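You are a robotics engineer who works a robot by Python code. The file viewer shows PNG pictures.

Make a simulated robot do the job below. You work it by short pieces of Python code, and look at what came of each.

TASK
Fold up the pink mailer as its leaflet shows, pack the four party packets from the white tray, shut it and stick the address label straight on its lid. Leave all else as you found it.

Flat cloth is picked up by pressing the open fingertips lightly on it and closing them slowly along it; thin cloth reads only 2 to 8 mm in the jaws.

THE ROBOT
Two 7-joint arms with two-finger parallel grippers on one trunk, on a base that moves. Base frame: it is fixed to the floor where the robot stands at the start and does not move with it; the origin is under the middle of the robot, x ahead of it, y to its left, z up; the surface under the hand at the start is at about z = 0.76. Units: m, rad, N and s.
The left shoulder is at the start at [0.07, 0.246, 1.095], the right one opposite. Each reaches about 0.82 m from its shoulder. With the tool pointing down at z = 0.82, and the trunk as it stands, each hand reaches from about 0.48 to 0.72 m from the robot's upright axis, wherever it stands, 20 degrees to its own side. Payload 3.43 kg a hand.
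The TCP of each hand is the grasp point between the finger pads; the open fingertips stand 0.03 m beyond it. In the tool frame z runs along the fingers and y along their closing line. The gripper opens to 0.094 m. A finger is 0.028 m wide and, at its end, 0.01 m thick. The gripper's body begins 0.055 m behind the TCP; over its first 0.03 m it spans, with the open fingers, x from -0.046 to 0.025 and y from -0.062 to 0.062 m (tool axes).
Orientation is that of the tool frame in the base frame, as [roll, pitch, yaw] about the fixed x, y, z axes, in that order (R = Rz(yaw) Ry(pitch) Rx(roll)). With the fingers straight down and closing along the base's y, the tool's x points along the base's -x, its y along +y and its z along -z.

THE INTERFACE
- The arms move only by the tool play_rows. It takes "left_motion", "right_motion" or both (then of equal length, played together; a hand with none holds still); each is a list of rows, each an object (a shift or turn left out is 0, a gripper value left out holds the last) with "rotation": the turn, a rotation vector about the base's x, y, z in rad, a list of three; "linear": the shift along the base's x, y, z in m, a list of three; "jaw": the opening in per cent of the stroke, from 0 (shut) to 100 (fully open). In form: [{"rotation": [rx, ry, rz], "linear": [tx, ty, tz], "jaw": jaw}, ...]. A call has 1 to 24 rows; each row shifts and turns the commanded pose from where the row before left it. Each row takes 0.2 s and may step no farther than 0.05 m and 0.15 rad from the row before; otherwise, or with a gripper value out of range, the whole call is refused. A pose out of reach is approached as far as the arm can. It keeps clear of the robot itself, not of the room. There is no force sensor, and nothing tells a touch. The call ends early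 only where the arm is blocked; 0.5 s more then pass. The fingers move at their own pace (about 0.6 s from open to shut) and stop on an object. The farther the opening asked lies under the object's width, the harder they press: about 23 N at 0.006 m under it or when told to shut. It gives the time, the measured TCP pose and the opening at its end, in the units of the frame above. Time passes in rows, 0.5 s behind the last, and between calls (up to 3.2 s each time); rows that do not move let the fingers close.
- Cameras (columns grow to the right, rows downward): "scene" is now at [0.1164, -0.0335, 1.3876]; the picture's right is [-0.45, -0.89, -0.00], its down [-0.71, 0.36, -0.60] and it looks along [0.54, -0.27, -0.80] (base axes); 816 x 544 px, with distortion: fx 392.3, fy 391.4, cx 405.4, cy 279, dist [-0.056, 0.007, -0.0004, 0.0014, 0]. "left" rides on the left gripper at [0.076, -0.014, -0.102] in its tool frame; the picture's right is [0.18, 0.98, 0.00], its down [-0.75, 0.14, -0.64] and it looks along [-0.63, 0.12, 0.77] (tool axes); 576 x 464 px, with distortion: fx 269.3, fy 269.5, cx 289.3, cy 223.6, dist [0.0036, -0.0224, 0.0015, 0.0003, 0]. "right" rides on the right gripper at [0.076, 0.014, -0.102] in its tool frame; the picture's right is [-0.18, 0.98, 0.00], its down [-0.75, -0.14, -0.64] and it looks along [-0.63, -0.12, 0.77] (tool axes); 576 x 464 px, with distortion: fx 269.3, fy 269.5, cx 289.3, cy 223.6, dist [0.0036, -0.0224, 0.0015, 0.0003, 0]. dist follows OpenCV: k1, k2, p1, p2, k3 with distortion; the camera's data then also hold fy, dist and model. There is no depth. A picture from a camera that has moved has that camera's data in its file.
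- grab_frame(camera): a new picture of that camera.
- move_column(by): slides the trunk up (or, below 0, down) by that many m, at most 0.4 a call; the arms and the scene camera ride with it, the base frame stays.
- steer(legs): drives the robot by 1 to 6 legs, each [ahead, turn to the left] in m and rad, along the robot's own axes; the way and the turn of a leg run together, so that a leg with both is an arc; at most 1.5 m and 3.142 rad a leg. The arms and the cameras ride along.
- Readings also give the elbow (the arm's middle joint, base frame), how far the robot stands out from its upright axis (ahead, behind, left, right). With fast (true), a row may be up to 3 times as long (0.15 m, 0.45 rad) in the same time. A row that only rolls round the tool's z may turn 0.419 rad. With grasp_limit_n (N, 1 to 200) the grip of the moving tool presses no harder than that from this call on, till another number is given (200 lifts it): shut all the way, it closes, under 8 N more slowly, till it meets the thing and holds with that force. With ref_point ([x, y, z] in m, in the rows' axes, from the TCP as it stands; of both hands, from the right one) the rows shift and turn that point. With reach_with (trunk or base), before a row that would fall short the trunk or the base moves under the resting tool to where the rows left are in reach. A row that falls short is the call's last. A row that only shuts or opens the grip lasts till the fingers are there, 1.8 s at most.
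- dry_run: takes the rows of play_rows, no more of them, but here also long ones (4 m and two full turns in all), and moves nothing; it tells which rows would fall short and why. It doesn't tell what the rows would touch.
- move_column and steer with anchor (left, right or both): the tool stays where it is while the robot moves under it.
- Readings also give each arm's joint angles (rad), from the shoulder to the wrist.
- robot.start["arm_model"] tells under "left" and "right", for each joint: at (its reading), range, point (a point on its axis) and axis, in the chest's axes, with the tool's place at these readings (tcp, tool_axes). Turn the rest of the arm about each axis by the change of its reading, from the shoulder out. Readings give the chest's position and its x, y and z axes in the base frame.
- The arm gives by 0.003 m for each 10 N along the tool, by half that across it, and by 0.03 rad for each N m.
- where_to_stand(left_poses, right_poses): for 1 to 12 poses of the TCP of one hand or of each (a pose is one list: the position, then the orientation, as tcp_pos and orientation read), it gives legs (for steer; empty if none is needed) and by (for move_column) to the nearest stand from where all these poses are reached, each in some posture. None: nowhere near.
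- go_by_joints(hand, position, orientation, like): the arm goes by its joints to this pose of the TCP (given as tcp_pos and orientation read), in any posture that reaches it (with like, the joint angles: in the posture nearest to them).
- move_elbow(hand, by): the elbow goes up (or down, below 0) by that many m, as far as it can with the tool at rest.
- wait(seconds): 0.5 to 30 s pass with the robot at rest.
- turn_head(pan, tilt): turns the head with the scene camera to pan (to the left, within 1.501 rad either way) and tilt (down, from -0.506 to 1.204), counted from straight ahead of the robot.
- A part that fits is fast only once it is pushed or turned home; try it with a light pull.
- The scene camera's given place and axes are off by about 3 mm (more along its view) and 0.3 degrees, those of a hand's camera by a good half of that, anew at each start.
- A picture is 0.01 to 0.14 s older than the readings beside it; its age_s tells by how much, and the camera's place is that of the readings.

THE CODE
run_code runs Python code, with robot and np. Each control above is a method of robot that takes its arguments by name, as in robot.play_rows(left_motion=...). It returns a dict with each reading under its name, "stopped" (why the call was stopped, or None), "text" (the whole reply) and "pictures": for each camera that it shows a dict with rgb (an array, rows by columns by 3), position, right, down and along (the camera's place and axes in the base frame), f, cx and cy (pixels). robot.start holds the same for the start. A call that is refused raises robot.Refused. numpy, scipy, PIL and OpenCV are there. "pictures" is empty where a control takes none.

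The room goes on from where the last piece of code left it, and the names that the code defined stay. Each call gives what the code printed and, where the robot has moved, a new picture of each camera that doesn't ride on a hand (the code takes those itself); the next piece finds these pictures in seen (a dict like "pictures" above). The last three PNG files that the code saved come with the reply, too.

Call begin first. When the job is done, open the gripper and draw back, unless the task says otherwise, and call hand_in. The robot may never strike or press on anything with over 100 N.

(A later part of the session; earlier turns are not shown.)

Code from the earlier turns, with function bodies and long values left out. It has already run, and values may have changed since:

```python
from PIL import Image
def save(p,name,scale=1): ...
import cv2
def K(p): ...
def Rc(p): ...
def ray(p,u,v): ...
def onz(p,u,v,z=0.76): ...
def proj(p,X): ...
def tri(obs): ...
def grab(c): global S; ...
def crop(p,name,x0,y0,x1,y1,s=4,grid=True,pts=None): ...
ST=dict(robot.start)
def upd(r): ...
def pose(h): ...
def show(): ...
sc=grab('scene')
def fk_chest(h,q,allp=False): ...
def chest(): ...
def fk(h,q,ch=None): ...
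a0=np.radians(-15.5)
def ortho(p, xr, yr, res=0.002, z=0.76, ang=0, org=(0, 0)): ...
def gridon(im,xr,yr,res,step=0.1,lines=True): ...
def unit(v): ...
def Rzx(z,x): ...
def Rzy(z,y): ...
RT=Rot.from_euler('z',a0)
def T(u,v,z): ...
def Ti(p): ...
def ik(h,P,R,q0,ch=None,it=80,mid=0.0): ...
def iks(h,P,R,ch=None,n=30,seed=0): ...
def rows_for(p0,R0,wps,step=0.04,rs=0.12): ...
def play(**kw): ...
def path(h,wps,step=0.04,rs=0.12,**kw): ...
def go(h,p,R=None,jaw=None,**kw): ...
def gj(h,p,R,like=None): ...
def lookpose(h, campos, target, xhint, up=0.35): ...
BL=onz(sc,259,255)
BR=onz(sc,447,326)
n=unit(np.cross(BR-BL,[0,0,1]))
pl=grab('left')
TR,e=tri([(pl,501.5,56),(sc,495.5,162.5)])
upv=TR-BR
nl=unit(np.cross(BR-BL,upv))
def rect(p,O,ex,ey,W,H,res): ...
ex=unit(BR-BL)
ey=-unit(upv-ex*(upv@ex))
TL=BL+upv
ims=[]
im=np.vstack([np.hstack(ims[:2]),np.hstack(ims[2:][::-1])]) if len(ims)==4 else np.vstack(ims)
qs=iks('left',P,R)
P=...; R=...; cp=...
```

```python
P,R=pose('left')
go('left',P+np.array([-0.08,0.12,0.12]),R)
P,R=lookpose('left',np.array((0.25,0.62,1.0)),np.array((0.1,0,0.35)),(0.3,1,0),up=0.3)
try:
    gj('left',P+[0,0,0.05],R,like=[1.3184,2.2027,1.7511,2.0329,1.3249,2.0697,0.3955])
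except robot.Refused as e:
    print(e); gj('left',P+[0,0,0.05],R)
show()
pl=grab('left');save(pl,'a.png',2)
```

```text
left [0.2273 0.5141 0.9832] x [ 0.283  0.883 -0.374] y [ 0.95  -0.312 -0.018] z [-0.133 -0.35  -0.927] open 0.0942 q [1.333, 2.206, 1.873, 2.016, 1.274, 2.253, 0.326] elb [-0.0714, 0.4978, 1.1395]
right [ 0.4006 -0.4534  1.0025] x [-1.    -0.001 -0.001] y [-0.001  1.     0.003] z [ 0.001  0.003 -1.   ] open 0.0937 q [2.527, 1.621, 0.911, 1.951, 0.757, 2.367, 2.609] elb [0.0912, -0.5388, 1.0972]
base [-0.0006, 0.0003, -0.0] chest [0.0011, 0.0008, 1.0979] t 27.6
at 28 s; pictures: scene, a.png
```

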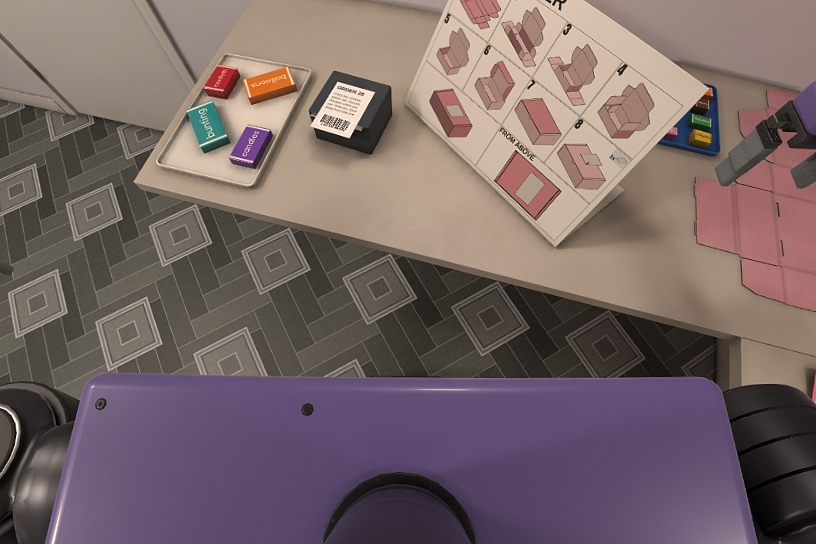

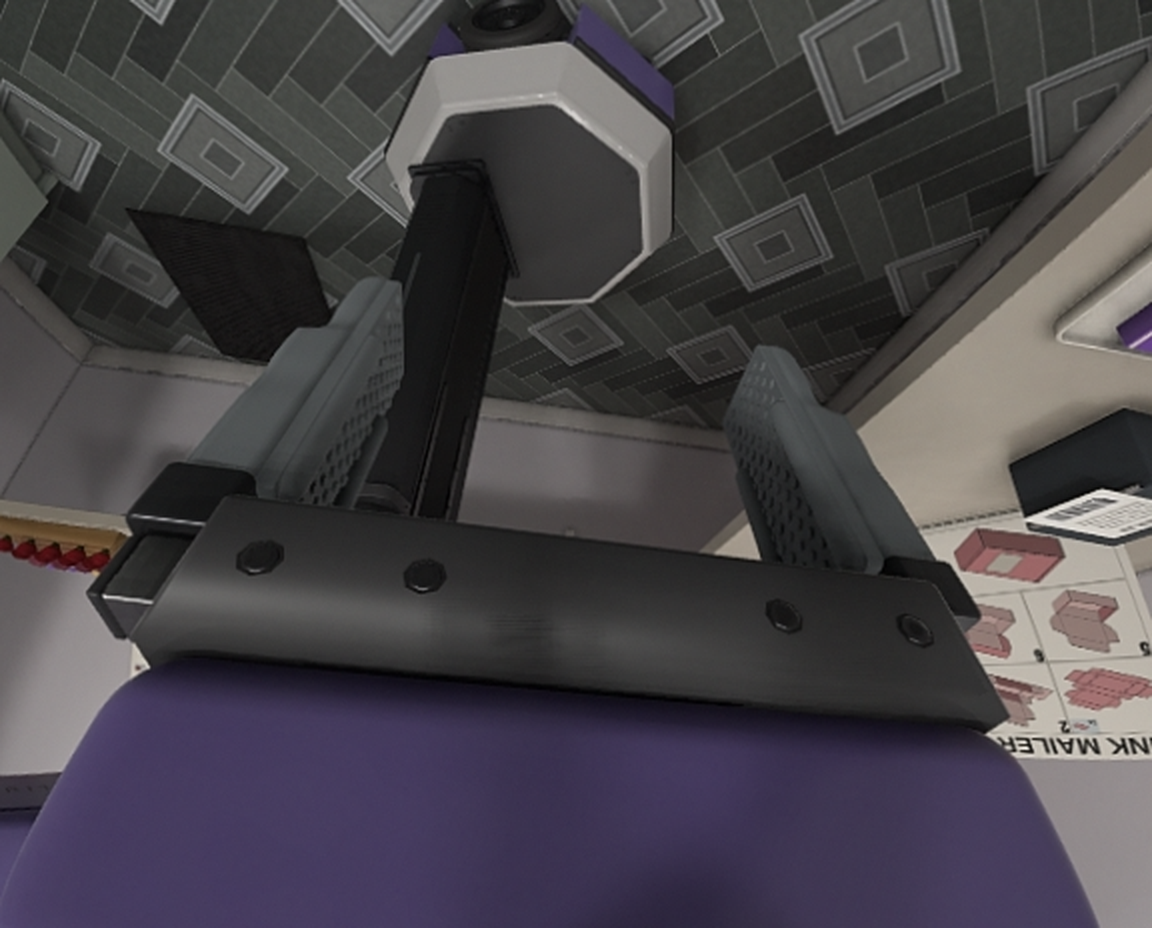

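```python
for cp,tg in [((0.25,0.66,1.0),(0.0,0,0.80)),((0.30,0.62,1.02),(0.0,0,0.80))]:
    P,R=lookpose('left',np.array(cp),np.array(tg),(0.1,0.3,-1),up=0.3);print(P,R.as_matrix()[:,2])
    q,e=ik('left',P,R,ST['left_joint angles']);print(q,e)
    for q in iks('left',P,R,n=15): print('   ',q,fk('left',q)[2][3])
p1=pl
for uv in [(410,168),(484,160),(520,275)]: print([onz(p1,uv[0]/2,uv[1]/2,z).round(3) for z in (0.25,0.3,0.35)])
for uv in [(430,58),(570,42),(672,120),(672,235),(594,302),(388,150)]: print([onz(p1,uv[0]/2,uv[1]/2,z).round(3) for z in (0.2,0.25,0.3)])
```

```text
[0.2106 0.5383 0.9963] [-0.3561 -0.7042 -0.6143]
[ 0.8426  2.08    1.9925  1.6269  1.2882  2.7563 -0.3696] 0.00015156044748825876
    [ 2.6366  0.4909 -1.0742  1.6268  0.9173 -2.2221 -2.4449] [0.2011 0.4068 1.3037]
    [ 0.5491  2.1595  2.1014  1.6269  0.4664 -2.5358 -1.4363] [0.0111 0.5023 1.2247]
    [ 0.5828  2.1491  2.0909  1.6269  1.5514  2.5584 -0.3201] [0.0081 0.5038 1.2201]
[0.2509 0.5021 1.0119] [-0.4173 -0.6475 -0.6376]
[ 0.8582  1.9768  2.138   1.6913  1.2097  2.8262 -0.2511] 5.887976404085401e-05
    [ 2.681   0.3882 -0.9365  1.691   0.8904 -2.1978 -2.342 ] [0.202  0.379  1.3219]
    [ 0.5809  2.0661  2.2735  1.6911  0.4804 -2.601  -1.1827] [0.0225 0.5128 1.2068]
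    [ 0.6238  2.0497  2.2555  1.6911  1.4506  2.6329 -0.1768] [0.0203 0.5148 1.2006]
[array([-0.176,  0.122,  0.25 ]), array([-0.149,  0.153,  0.3  ]), array([-0.123,  0.184,  0.35 ])]
[array([-0.048,  0.124,  0.25 ]), array([-0.029,  0.155,  0.3  ]), array([-0.011,  0.186,  0.35 ])]
[array([-0.048, -0.12 ,  0.25 ]), array([-0.029, -0.073,  0.3  ]), array([-0.011, -0.027,  0.35 ])]
[array([-0.099,  0.255,  0.2  ]), array([-0.078,  0.277,  0.25 ]), array([-0.058,  0.298,  0.3  ])]
[array([0.109, 0.253, 0.2  ]), array([0.117, 0.275, 0.25 ]), array([0.125, 0.296, 0.3  ])]
[array([0.249, 0.13 , 0.2  ]), array([0.249, 0.159, 0.25 ]), array([0.249, 0.188, 0.3  ])]
[array([ 0.25 , -0.087,  0.2  ]), array([ 0.25 , -0.045,  0.25 ]), array([ 0.25 , -0.003,  0.3  ])]
[array([ 0.081, -0.254,  0.2  ]), array([ 0.091, -0.202,  0.25 ]), array([ 0.1  , -0.151,  0.3  ])]
[array([-0.227,  0.126,  0.2  ]), array([-0.199,  0.155,  0.25 ]), array([-0.171,  0.184,  0.3  ])]
at 28 s; pictures: none, as the robot has not moved
```

```python
P,R=lookpose('left',np.array((0.25,0.66,1.0)),np.array((0,0,0.78)),(0.1,0.3,-1),up=0.3)
go('left',P,R);show()
pl=grab('left');Image.fromarray(cv2.resize(pl['rgb'][::-1,::-1],None,fx=2,fy=2,interpolation=cv2.INTER_CUBIC)).save('a.png')
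```

```text
left [0.2117 0.5361 0.9953] x [ 0.216  0.601 -0.769] y [ 0.911 -0.408 -0.064] z [-0.352 -0.687 -0.636] open 0.0942 q [0.836, 2.089, 2.005, 1.641, 1.328, 2.7, -0.316] elb [-0.0099, 0.5101, 1.188]
right [ 0.4005 -0.4534  1.0027] x [-1.    -0.001 -0.001] y [-0.001  1.     0.003] z [ 0.001  0.003 -1.   ] open 0.0937 q [2.529, 1.618, 0.915, 1.948, 0.756, 2.375, 2.604] elb [0.0921, -0.535, 1.0933]
base [-0.0006, 0.0003, -0.0] chest [-0.0002, 0.0003, 1.0964] t 29.2
at 29 s; pictures: scene, a.png
```

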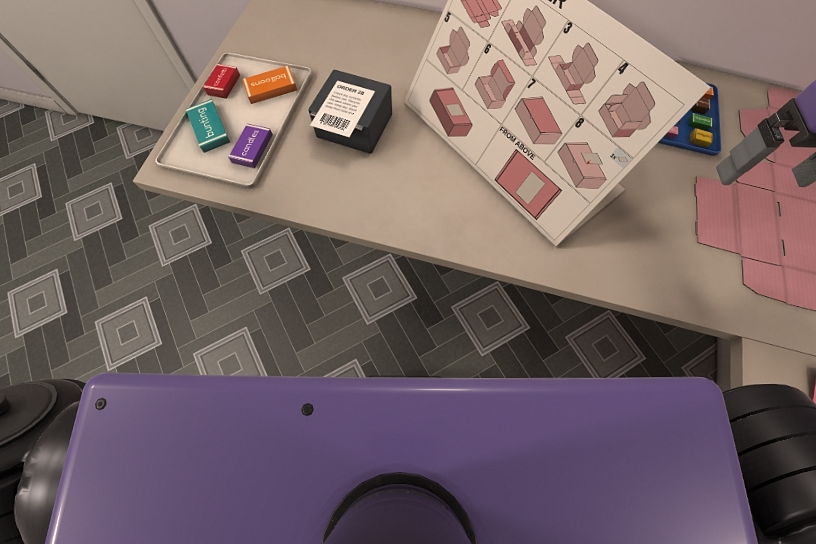

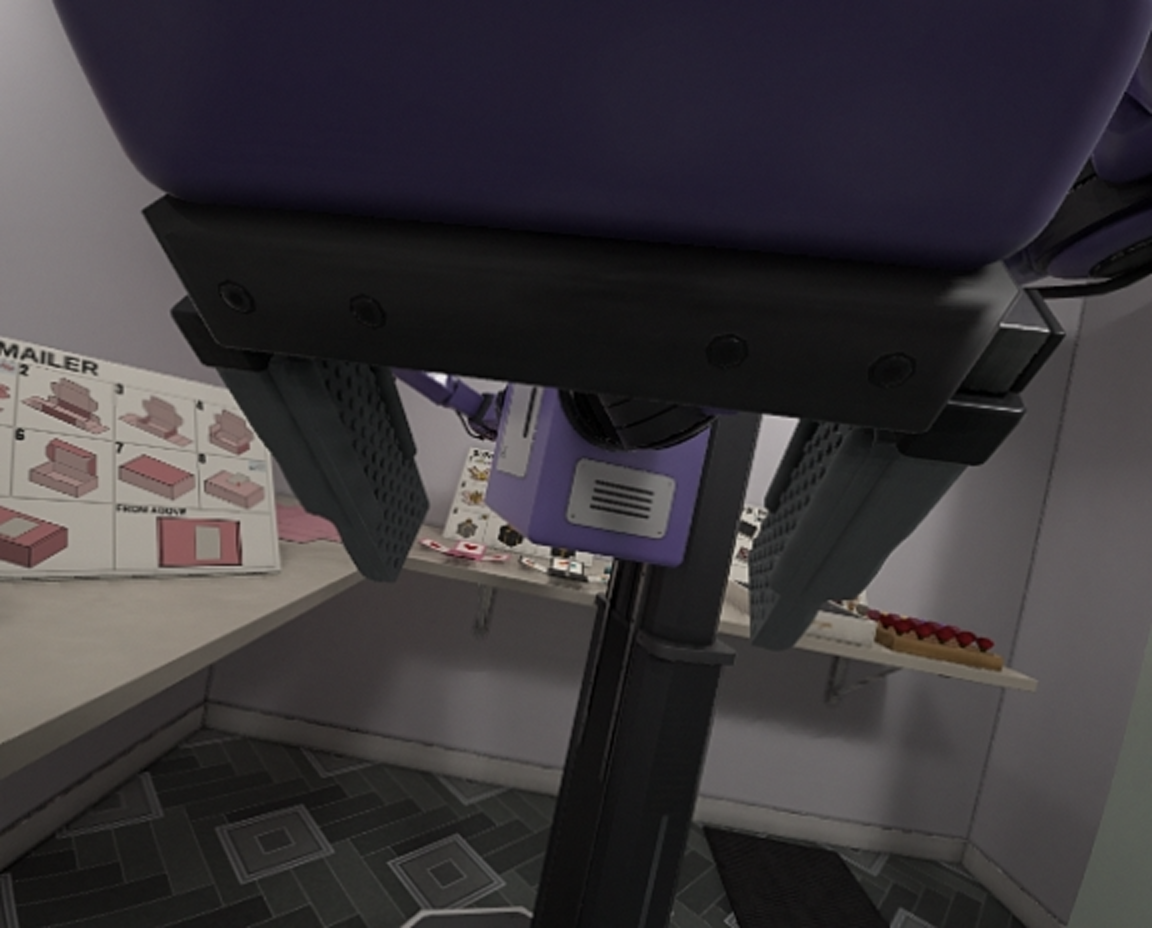

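```python
for u,v in [(310,193),(234,181)]:
    d=ray(pl,u,v);o=pl['position'];print([ (o+d*(y-o[1])/d[1]).round(3) for y in (0.13,0.16)])
upd(robot.move_column(by=0.12))
RD=Rzx([0,0,-1],[-1,0,0])
for q in iks('left',np.array([0.38,0.2,1.15]),RD,n=20): print('   ',q,fk('left',q)[2][3])
for q in iks('right',np.array([0.38,-0.25,1.15]),RD,n=20): print(' R ',q,fk('right',q)[2][3])
show()
```

```text
[array([0.116, 0.13 , 0.927]), array([0.124, 0.16 , 0.931])]
[array([-0.06 ,  0.13 ,  0.927]), array([-0.042,  0.16 ,  0.932])]
    [ 2.2729  1.0569  1.2268  2.2081 -0.5038 -1.953   1.7355] [0.2041 0.485  1.3177]
    [ 2.2945  1.0535  1.2041  2.2083  1.3764  1.9409 -2.6785] [0.2028 0.4846 1.3205]
    [ 2.9471  0.653   0.4809  2.208  -0.3338 -1.3972  1.187 ] [0.1423 0.4116 1.4465]
    [ 1.2672  0.9427  2.2943  2.2083 -0.1487 -2.8423  2.5147] [0.2557 0.4678 1.1802]
 R  [ 2.2886  1.2231  1.2072  2.2208 -0.492  -2.073   1.6765] [ 0.1713 -0.5087  1.2921]
 R  [ 2.0657  1.2414  1.4447  2.2205  1.1478  2.1713 -2.9021] [ 0.179  -0.5104  1.2724]
 R  [1.1888 1.1119 2.3873 2.2207 0.4909 2.7979 2.982 ] [ 0.2143 -0.4966  1.1834]
 R  [ 1.1679  1.1019  2.4108  2.2208 -0.1426 -2.8423  2.3582] [ 0.2156 -0.4953  1.18  ]
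left [0.2112 0.5361 1.1136] x [ 0.216  0.602 -0.769] y [ 0.911 -0.408 -0.064] z [-0.352 -0.686 -0.636] open 0.0942 q [0.845, 2.084, 2.0, 1.641, 1.325, 2.697, -0.311] elb [-0.0107, 0.5127, 1.3057]
right [ 0.4    -0.453   1.1229] x [-1.    -0.001 -0.001] y [-0.001  1.     0.003] z [ 0.001  0.003 -1.   ] open 0.0937 q [2.581, 1.621, 0.862, 1.95, 0.752, 2.375, 2.606] elb [0.0902, -0.5342, 1.2112]
base [-0.0006, 0.0003, -0.0] chest [0.0005, 0.0001, 1.2178] t 31.3
at 31 s; pictures: scene
```

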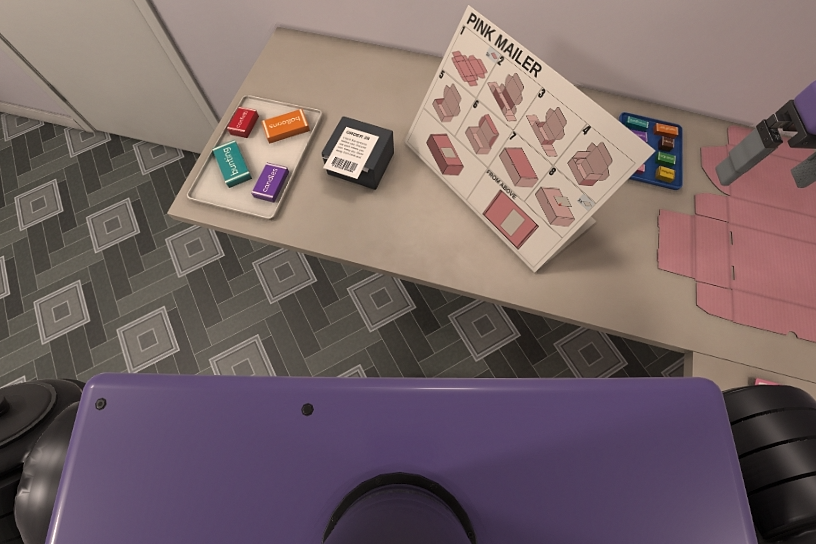

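```python
gj('left',[0.36,0.30,1.17],Rzx([0.25,0,-1],[-0.5,1,0]),like=[2.29,1.05,1.2,2.2,1.37,1.94,-1.6])
go('right',[0.36,-0.36,1.17],Rzx([0.25,0,-1],[-1,-0.5,0]))
show();print(ST['stands out'])
def base_t():
    x,y,hd=ST['robot x, y, heading'];p=Ti([x,y,0]);return p[0],p[1],np.degrees(hd-a0)
def wrap(a): return (a+np.pi)%(2*np.pi)-np.pi
def drive(legs,**kw):
    r=upd(robot.steer(legs=[[float(a),float(b)] for a,b in legs],**kw))
    if r['stopped']: print('!!',r['stopped'],r['text'])
    print('base (table frame)',np.round(base_t(),3))
tg=T(0.17,-0.27,0);ang=np.arctan2(tg[1],tg[0])
drive([[0,ang],[np.hypot(*tg[:2]),0],[0,np.radians(-36)+a0-ang]])
upd(robot.turn_head(pan=0,tilt=0.95));show()
```

```text
left [0.3609 0.2997 1.1688] x [-0.425  0.899 -0.104] y [0.872 0.437 0.219] z [ 0.242  0.002 -0.97 ] open 0.0942 q [1.787, 1.543, 1.848, 2.41, 1.002, 2.161, 2.152] elb [0.1029, 0.5338, 1.2398]
right [ 0.3602 -0.3586  1.1709] x [-0.863 -0.458 -0.213] y [-0.443  0.889 -0.114] z [ 0.242 -0.003 -0.97 ] open 0.0937 q [2.642, 1.724, 1.021, 2.349, 0.812, 2.34, 2.473] elb [0.0714, -0.5358, 1.1962]
base [-0.0006, 0.0003, -0.0] chest [0.0014, 0.0004, 1.2237] t 35.9
[0.423, 0.272, 0.602, 0.606]
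base (table frame) [  0.168  -0.276 -36.696]
left [ 0.5469 -0.412   1.171 ] x [ 0.448  0.888 -0.103] y [ 0.881 -0.419  0.219] z [ 0.151 -0.188 -0.97 ] open 0.0942 q [1.789, 1.541, 1.847, 2.409, 1.002, 2.162, 2.152] elb [0.5785, -0.0671, 1.2376]
right [ 0.0293 -0.8189  1.1712] x [-0.891  0.4   -0.215] y [ 0.429  0.896 -0.112] z [ 0.148 -0.192 -0.97 ] open 0.0937 q [2.644, 1.724, 1.019, 2.346, 0.815, 2.337, 2.473] elb [-0.2874, -0.7019, 1.1987]
base [0.0882, -0.3105, -0.912] chest [0.0901, -0.3138, 1.2234] t 43.7
at 44 s; pictures: scene
```

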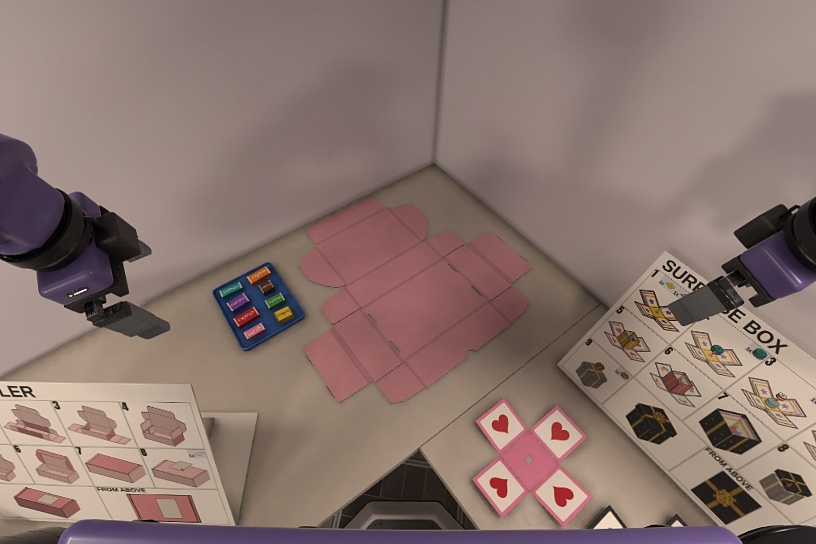

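```python
sc=grab('scene');sc0=sc
xr=(0.0,1.08);yr=(-1.25,0.0)
Image.fromarray(gridon(ortho(sc,xr,yr,0.001,ang=a0),xr,yr,0.001)).save('a.png')
crop(sc,'b.png',280,180,550,420,s=4,grid=False)
```

```text
at 44 s; pictures: a.png, b.png
```

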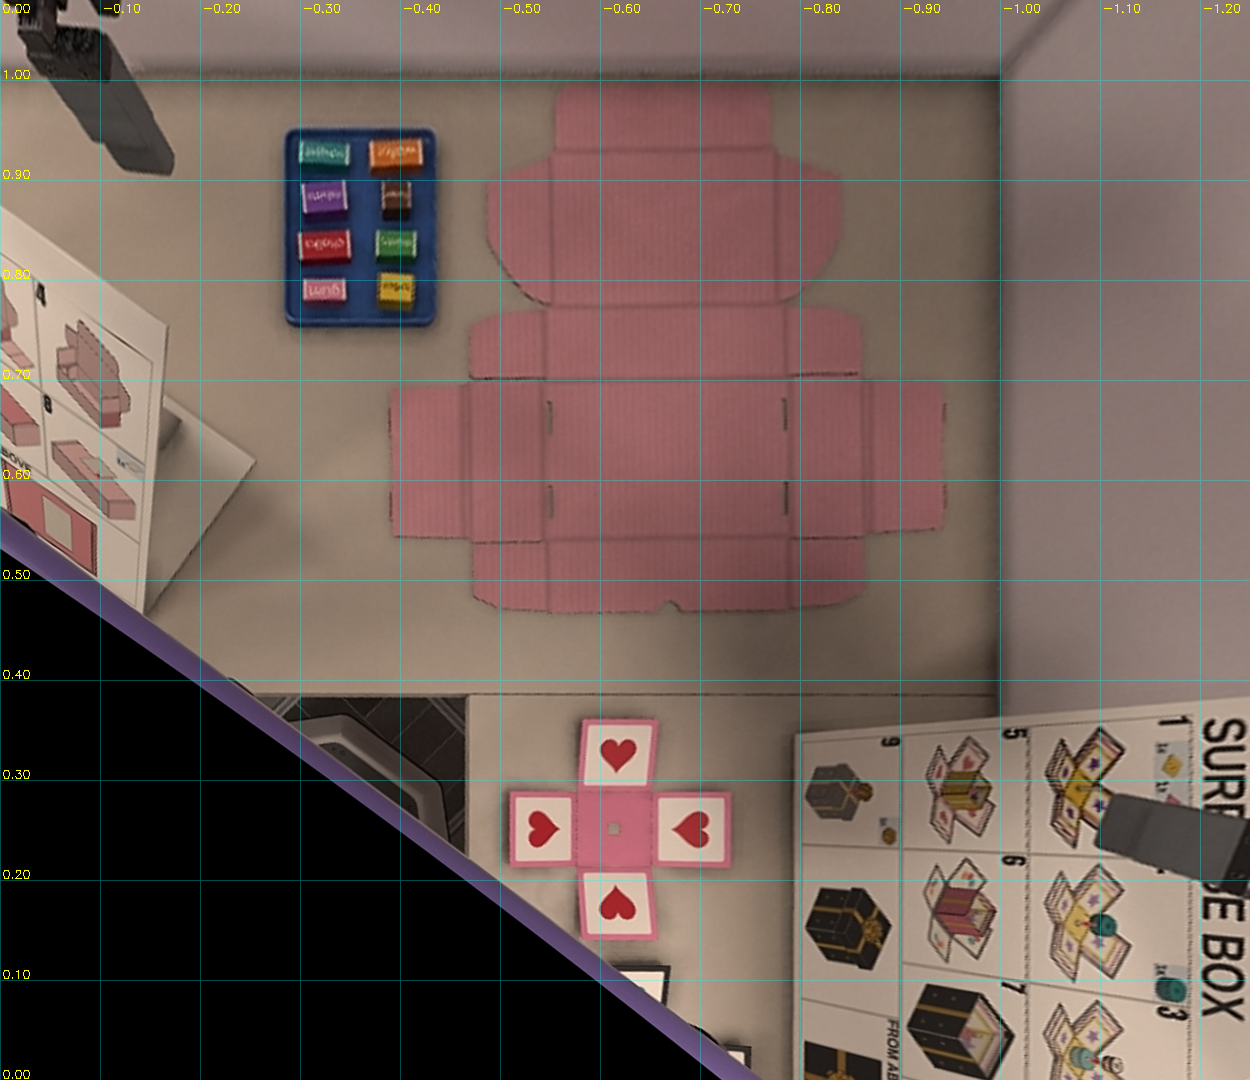

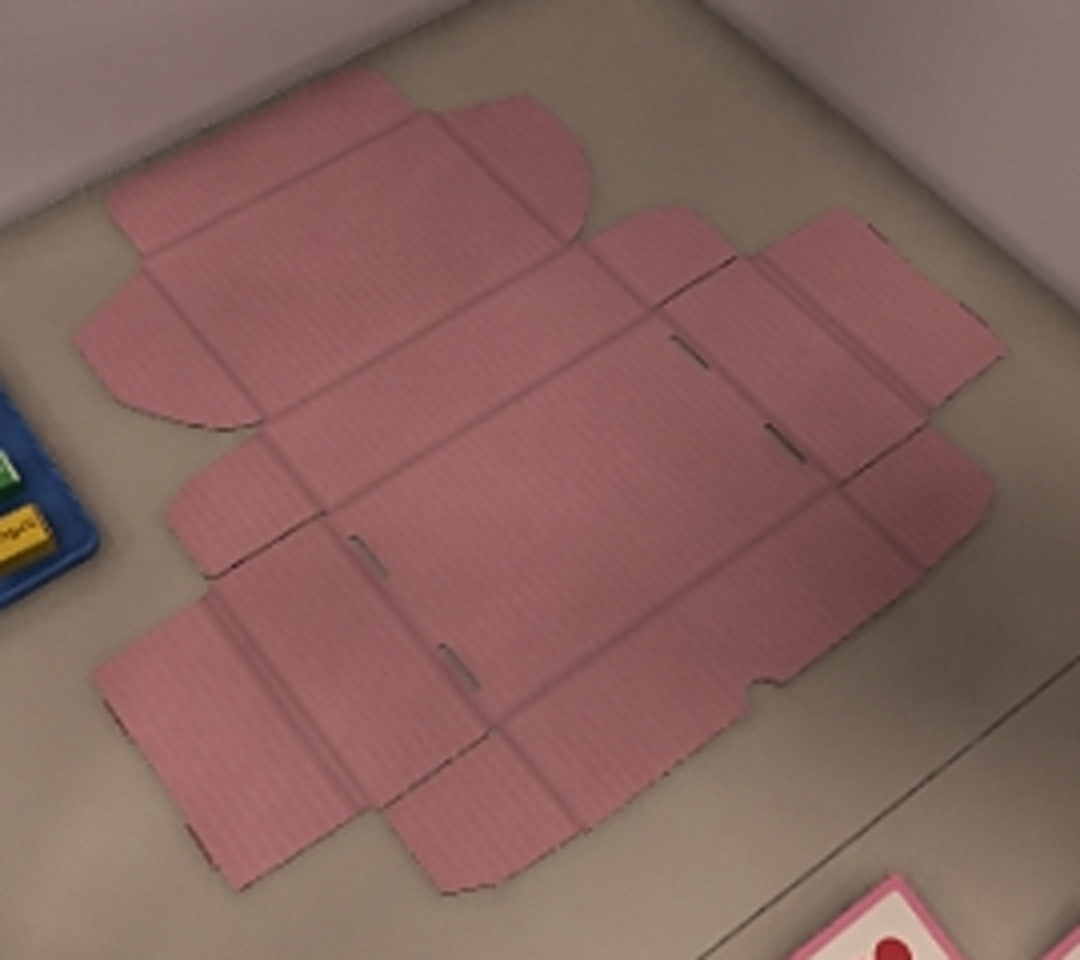

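```python
def tp(h):
    p,R=pose(h);return Ti(p),RT.inv()*R
def tshow(hs=('left','right')):
    for h in hs:
        p,R=tp(h);M=R.as_matrix()
        print(h,'tcp',p.round(4),'x',M[:,0].round(2),'z',M[:,2].round(2),'open',ST[h+'_opening'],'q',np.round(ST[h+'_joint angles'],2).tolist(),'elb',Ti(ST[h+'_elbow']).round(2))
def tpath(h,wps,**kw): return path(h,[(RT.apply(w[0]),RT*w[1])+tuple(w[2:]) for w in wps],**kw)
def tgo(h,p,R=None,jaw=None,**kw): return tpath(h,[(np.array(p,float),R if R is not None else tp(h)[1],jaw)],**kw)
def tgj(h,p,R,like=None): return gj(h,RT.apply(p),RT*R,like)
def tcam(p):
    q=dict(p)
    for k in('position','right','down','along'): q[k]=Ti(np.array(p[k],float))
    return q
def G(c): return tcam(grab(c))
def tik(h,p,R,q0=None): return ik(h,RT.apply(p),RT*R,q0 if q0 is not None else ST[h+'_joint angles'])
def tiks(h,p,R,n=16):
    for q in iks(h,RT.apply(p),RT*R,n=n): print('   ',h,q.round(2).tolist(),'elb',Ti(fk(h,q)[2][3]).round(2))
R1=Rzx([0,0,-1],[0,1,0])
print(tik('left',[0.6,-0.42,0.86],R1))
tpath('left',[([0.62,-0.43,1.12],R1),([0.62,-0.43,0.90],R1)])
tshow()
pa=G('left');save(pa,'a.png',2)
```

```text
(array([1.2428, 0.7745, 1.4344, 1.8997, 0.761 , 1.5596, 2.9357]), np.float64(1.3526153433532475e-06))
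left tcp [ 0.6204 -0.4271  0.8999] x [-0.  1.  0.] z [-0.  0. -1.] open 0.0942 q [1.25, 0.79, 1.57, 1.9, 0.76, 1.72, 2.81] elb [ 0.65 -0.1   1.15]
right tcp [ 0.2474 -0.7812  1.1713] x [-0.97  0.15 -0.22] z [ 0.19 -0.15 -0.97] open 0.0937 q [2.65, 1.71, 1.03, 2.34, 0.82, 2.35, 2.47] elb [-0.09 -0.76  1.2 ]
at 46 s; pictures: scene, a.png
```

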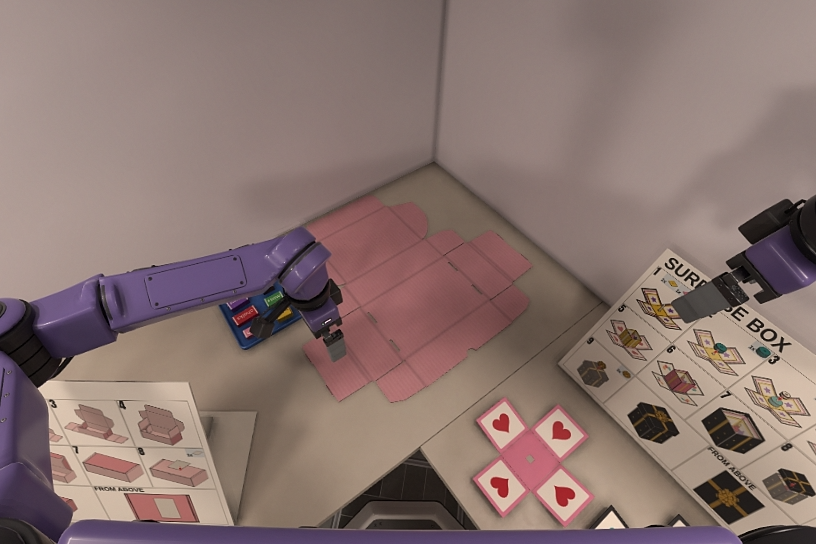

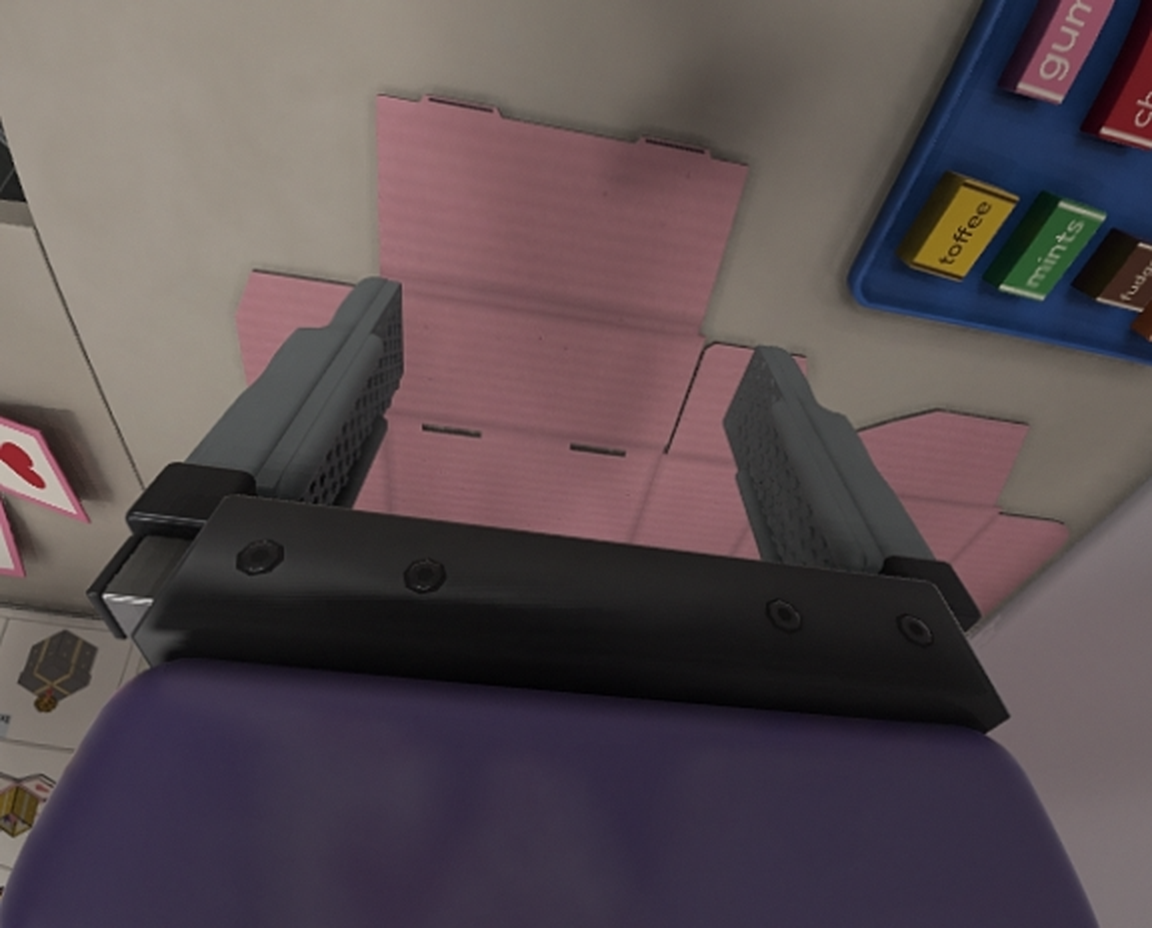

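```python
r=upd(robot.move_elbow(hand='left',by=0.08));tshow(['left'])
tgo('left',[0.60,-0.38,0.83],R1);tshow(['left'])
pb=G('left');save(pb,'a.png',2)
tgo('left',[0.56,-0.50,0.83],R1);tshow(['left'])
pc=G('left');save(pc,'b.png',2)
```

```text
left tcp [ 0.62   -0.4277  0.8994] x [-0.  1.  0.] z [-0.  0. -1.] open 0.0942 q [1.62, 0.72, 1.12, 1.89, 1.09, 1.38, 2.99] elb [ 0.67 -0.12  1.22]
left tcp [ 0.5987 -0.3801  0.8295] x [-0.  1.  0.] z [ 0.  0. -1.] open 0.0942 q [1.29, 0.86, 1.27, 1.96, 0.78, 1.4, 3.01] elb [ 0.66 -0.08  1.16]
left tcp [ 0.561  -0.5005  0.829 ] x [ 0.01  1.   -0.01] z [-0.   -0.01 -1.  ] open 0.0942 q [1.21, 0.46, 1.41, 1.65, 0.76, 1.52, 3.02] elb [ 0.64 -0.19  1.12]
at 50 s; pictures: scene, a.png, b.png
```

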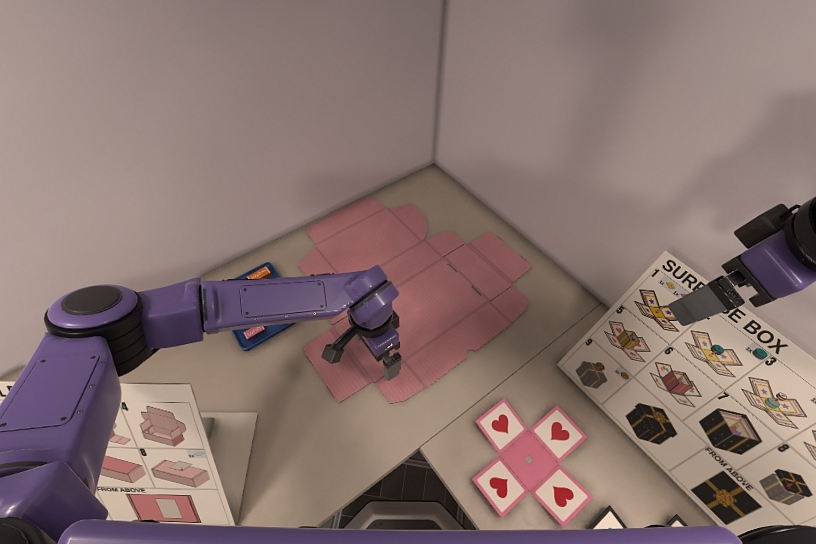

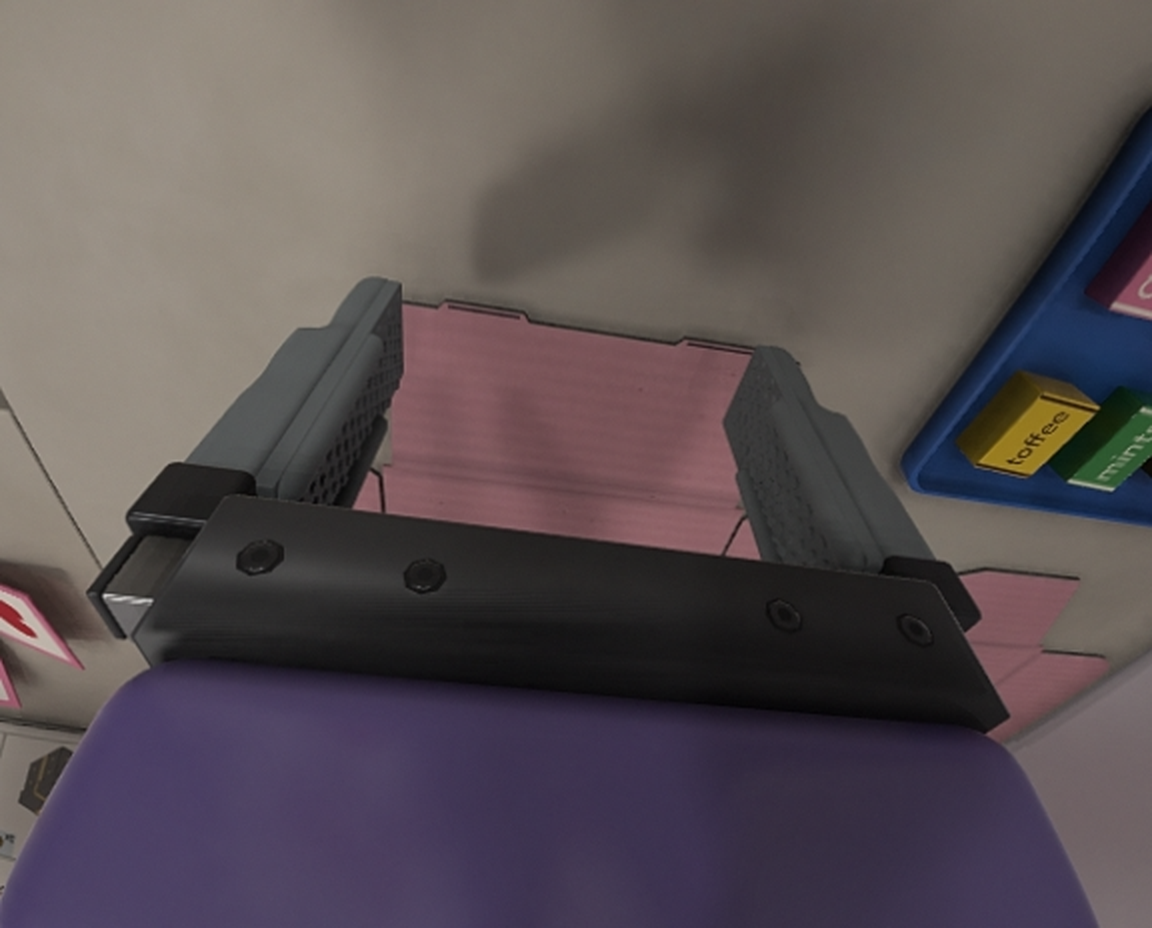

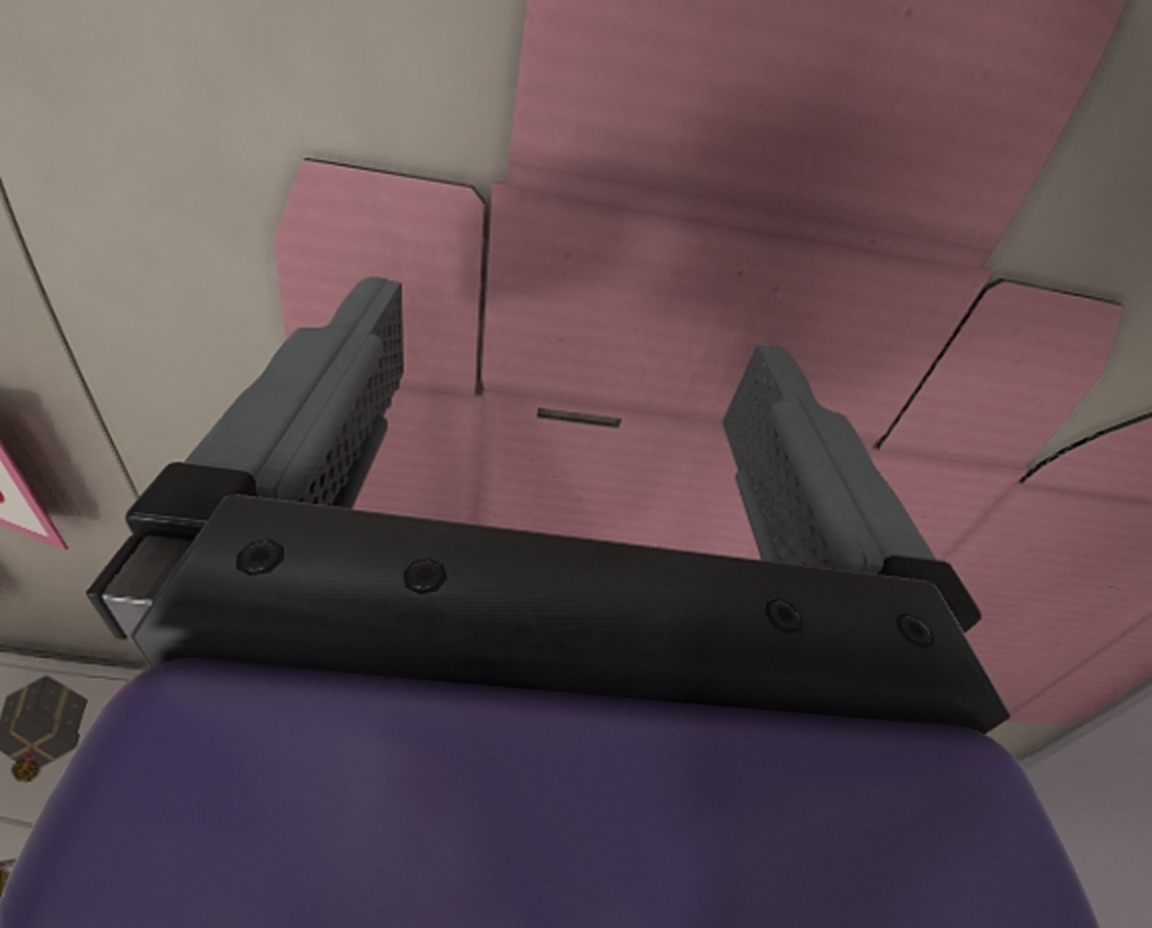

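```python
tgo('left',[0.56,-0.50,0.98],R1);tshow(['left'])
h=lambda x,y:((x-0.5)/2,(y-0.5)/2)
sct=tcam(sc0)
print('tab1 a',tri([(pa,*h(428,96)),(pb,*h(444,300))]))
print('tab1 b',tri([(pa,*h(497,107)),(pb,*h(524,313))]))
print('ear corner',tri([(pa,*h(253,270)),(pc,*h(305,159))]))
print('slot a',tri([(pa,*h(423,427)),(pc,*h(538,411))]))
print('slot b',tri([(pa,*h(481,434)),(pc,*h(620,423))]))
print('cut end',tri([(pa,*h(667,452)),(pc,*h(878,447))]))
print('ear2 corner',tri([(pa,*h(807,355)),(pc,*h(1121,302))]))
print('dust corner',tri([(pa,*h(1028,423)),(pb,*h(1078,577))]))
print('dust/tuck',tri([(pa,*h(1000,513)),(pb,*h(1042,651))]))
xr=(0.45,0.85);yr=(-0.62,-0.35)
ims=[gridon(ortho(p,xr,yr,0.0005,z=0.7615),xr,yr,0.0005,step=0.05) for p in(pa,pc,sct)]
Image.fromarray(np.hstack(ims)).save('a.png')
```

```text
left tcp [ 0.5604 -0.502   0.9805] x [-0.  1.  0.] z [ 0.  0. -1.] open 0.0942 q [1.48, 0.53, 1.51, 1.84, 0.91, 1.8, 2.96] elb [ 0.66 -0.18  1.2 ]
tab1 a (array([ 0.5533, -0.3905,  0.755 ]), [array([-0.4, -0. ]), array([0.4, 0. ])])
tab1 b (array([ 0.5808, -0.3887,  0.7582]), [array([ 0.3, -0. ]), array([-0.4,  0.1])])
ear corner (array([ 0.4776, -0.4722,  0.7616]), [array([0., 0.]), array([-0., -0.])])
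slot a (array([ 0.5545, -0.5481,  0.7627]), [array([-0. , -0.3]), array([0.1, 0.4])])
slot b (array([ 0.5868, -0.5472,  0.7632]), [array([0. , 0.1]), array([-0. , -0.2])])
cut end (array([ 0.6938, -0.5411,  0.7622]), [array([-0. ,  0.1]), array([-0. , -0.1])])
ear2 corner (array([ 0.7458, -0.467 ,  0.76  ]), [array([-0., -0.]), array([-0. ,  0.1])])
dust corner (array([ 0.8948, -0.4862,  0.7549]), [array([0., 0.]), array([-0.,  0.])])
dust/tuck (array([ 0.9271, -0.5543,  0.7569]), [array([0.2, 0. ]), array([-0.2,  0. ])])
at 51 s; pictures: scene, a.png
```

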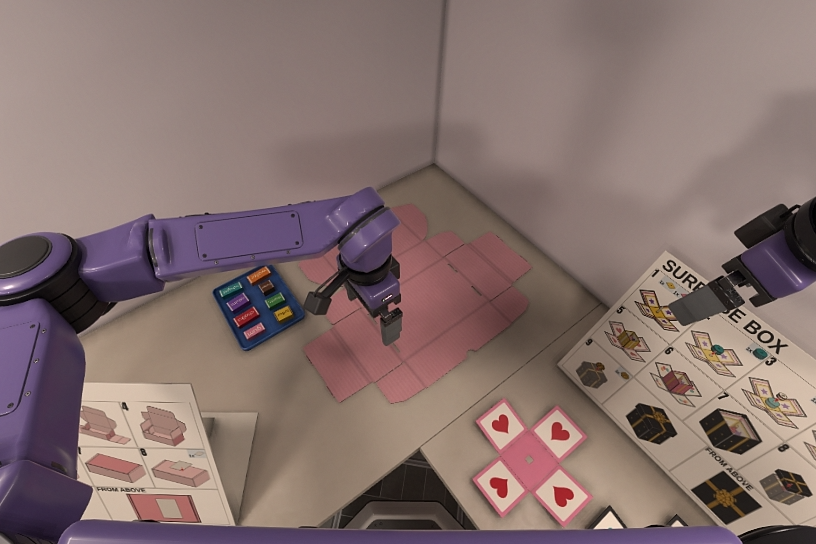

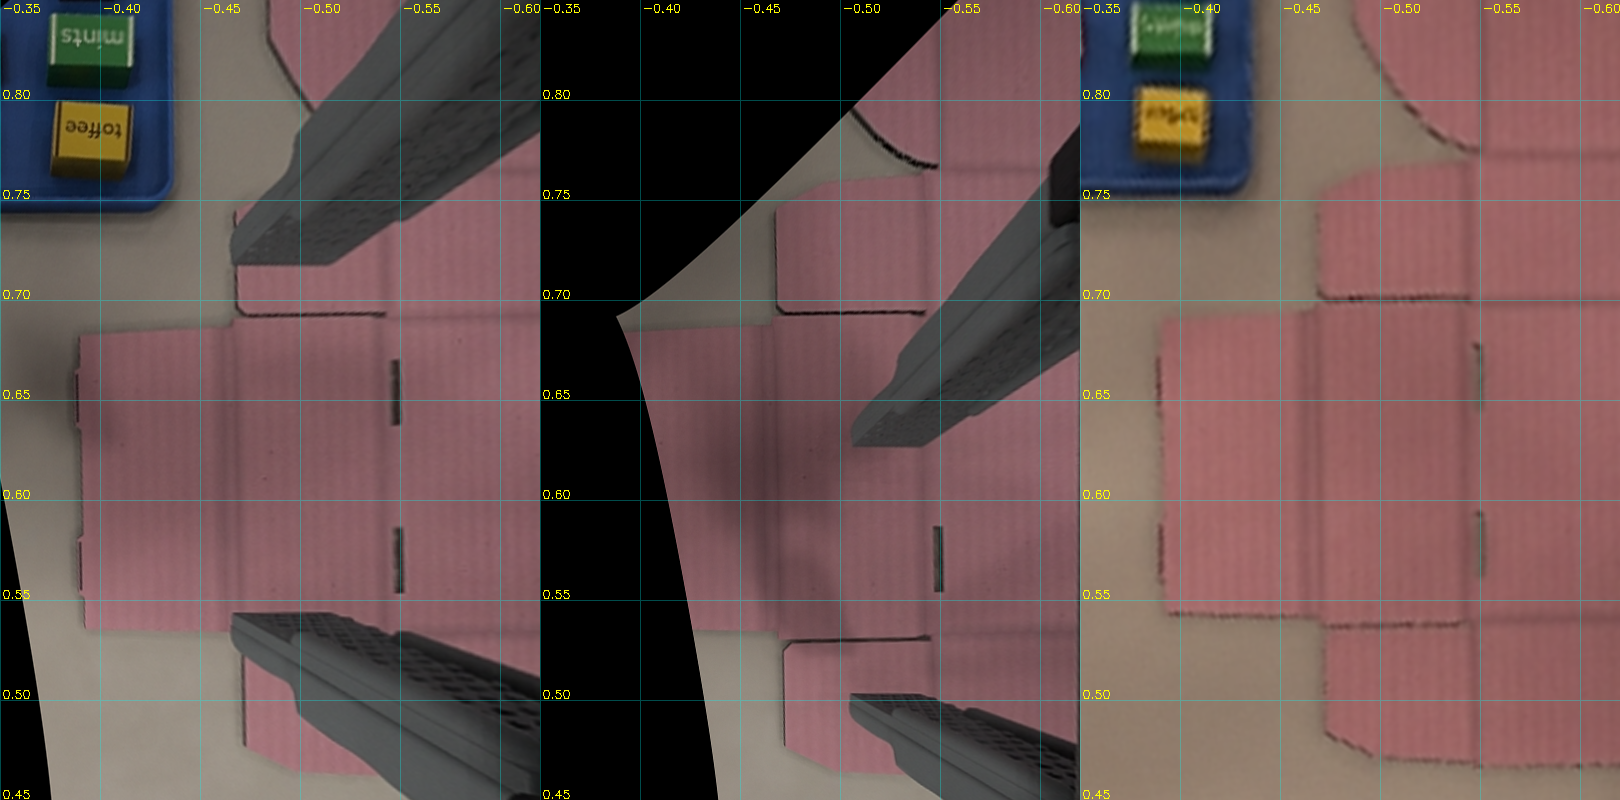

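```python
R2=Rzx([0.1,0,-1],[-1,0,0])
print(tik('right',[0.36,-0.66,1.05],R2))
tpath('right',[([0.36,-0.66,1.17],R2),([0.36,-0.66,1.08],R2)])
upd(robot.move_column(by=1.245-ST['chest position'][2]))
drive([[0.13,0],[0,np.radians(3)]])
upd(robot.turn_head(pan=0,tilt=1.1))
tshow();print(ST['chest position'],ST['trunk travel left (down, up)'])
```

```text
(array([1.4778, 1.1784, 1.7257, 2.3577, 0.9357, 1.8941, 2.982 ]), np.float64(0.02824216411694883))
base (table frame) [  0.278  -0.358 -33.373]
left tcp [ 0.6783 -0.5566  1.0156] x [-0.06  1.    0.  ] z [ 0.  0. -1.] open 0.0942 q [1.51, 0.53, 1.52, 1.84, 0.93, 1.83, 2.95] elb [ 0.76 -0.23  1.23]
right tcp [ 0.484  -0.728   1.1123] x [-0.99 -0.05 -0.1 ] z [ 0.1   0.01 -1.  ] open 0.0937 q [1.52, 1.16, 1.83, 2.34, 0.98, 2.02, 3.01] elb [ 0.18 -0.89  1.25]
[0.1714, -0.4165, 1.2435] [-0.824, 0.016]
at 59 s; pictures: scene
```

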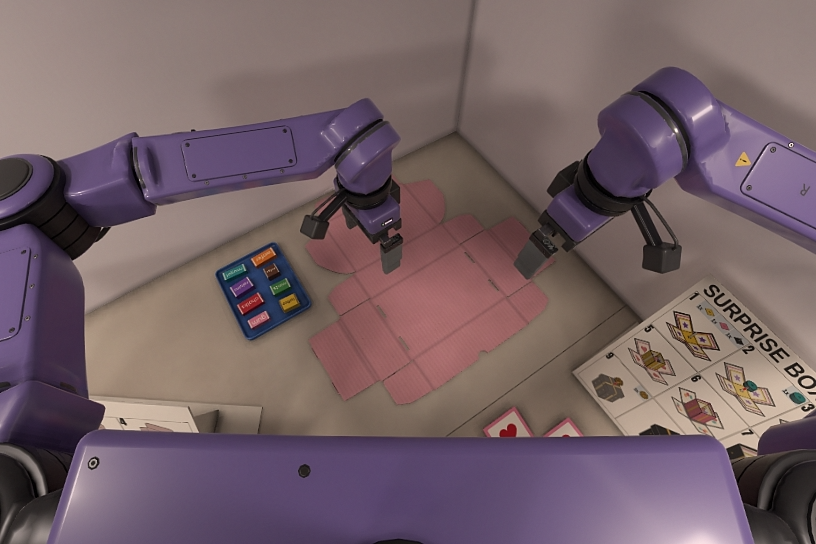

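```python
def toolcam(h,p):
    P,R=tp(h);q=dict(p);q['position']=R.inv().apply(p['position']-P)
    for k in('right','down','along'): q[k]=R.inv().apply(p[k])
    return q
pl=G('left');pr=G('right')
tl=toolcam('left',pl);tr=toolcam('right',pr)
for t in(tl,tr): print(t['position'],t['right'],t['down'],t['along'])
ims=[]
for x in(0.014,-0.014):
    im=rect(tl,np.array([x,-0.09,-0.07]),np.array([0,1,0]),np.array([0,0,1]),0.18,0.11,0.0002)
    for y in np.arange(-0.09,0.09,0.01): cv2.line(im,(int((y+0.09)/0.0002),0),(int((y+0.09)/0.0002),550),(0,160,160),1);cv2.putText(im,'%d'%round(y*1000),(int((y+0.09)/0.0002),12),0,0.4,(255,255,0))
    for z in np.arange(-0.07,0.04,0.01): cv2.line(im,(0,int((z+0.07)/0.0002)),(900,int((z+0.07)/0.0002)),(0,160,160),1);cv2.putText(im,'%d'%round(z*1000),(440,int((z+0.07)/0.0002)),0,0.4,(255,255,0))
    ims.append(im)
Image.fromarray(np.vstack(ims)).save('a.png')
tiks('left',[0.62,-0.6,0.8],Rzx([0,0,-1],[0,1,0]))
tiks('right',[0.5,-0.66,0.8],Rzx([0,0,-1],[0,-1,0]))
tiks('right',[0.5,-0.66,0.8],Rzx([0,0,-1],[-1,0,0]))
```

```text
[ 0.0746 -0.0144 -0.1015] [0.1855 0.9826 0.0001] [-0.7543  0.1425 -0.6408] [-0.6297  0.1187  0.7677]
[ 0.0773  0.0149 -0.1029] [-0.1828  0.9831  0.0001] [-0.7535 -0.14   -0.6424] [-0.6316 -0.1175  0.7664]
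    left [0.68, 0.2, 1.89, 1.45, 0.11, 1.86, 2.69] elb [ 0.65 -0.27  1.02]
    left [1.75, -0.25, 0.52, 1.45, -0.87, -0.64, 0.48] elb [ 0.65 -0.41  1.27]
    left [1.46, 0.07, 0.93, 1.45, 1.23, 1.07, -2.98] elb [ 0.71 -0.35  1.19]
    right [1.26, 0.71, 1.11, 1.96, -1.74, -1.28, -0.35] elb [ 0.29 -0.86  1.16]
    right [1.25, 0.72, 1.13, 1.96, 0.68, 1.29, 2.07] elb [ 0.29 -0.86  1.16]
    right [0.75, 0.78, 1.67, 1.96, 0.36, 1.62, 1.74] elb [ 0.23 -0.84  1.08]
    right [1.98, -0.35, 0.15, 1.96, 0.42, 0.01, -2.2] elb [ 0.47 -0.66  1.32]
    right [1.98, -0.36, 0.15, 1.96, -0.62, 0.01, -1.15] elb [ 0.47 -0.65  1.32]
    right [1.98, -0.37, 0.14, 1.96, 2.23, -0.02, 2.3] elb [ 0.47 -0.65  1.32]
    right [1.98, -0.33, 0.16, 1.96, 1.18, 0.03, -2.98] elb [ 0.47 -0.66  1.32]
    right [1.82, 0.17, 0.44, 1.96, 1.21, 0.56, -2.1] elb [ 0.42 -0.79  1.29]
    right [1.71, 0.37, 0.59, 1.96, -1.67, -0.78, 1.3] elb [ 0.38 -0.83  1.26]
    right [1.45, 0.62, 0.9, 1.96, 0.83, 1.11, -2.5] elb [ 0.32 -0.86  1.2 ]
    right [0.18, 0.57, 2.31, 1.96, -0.15, 2.0, 2.8] elb [ 0.18 -0.75  1.  ]
    right [1.98, -0.35, 0.15, 1.96, 0.41, 0.01, -0.62] elb [ 0.47 -0.66  1.32]
at 59 s; pictures: a.png
```

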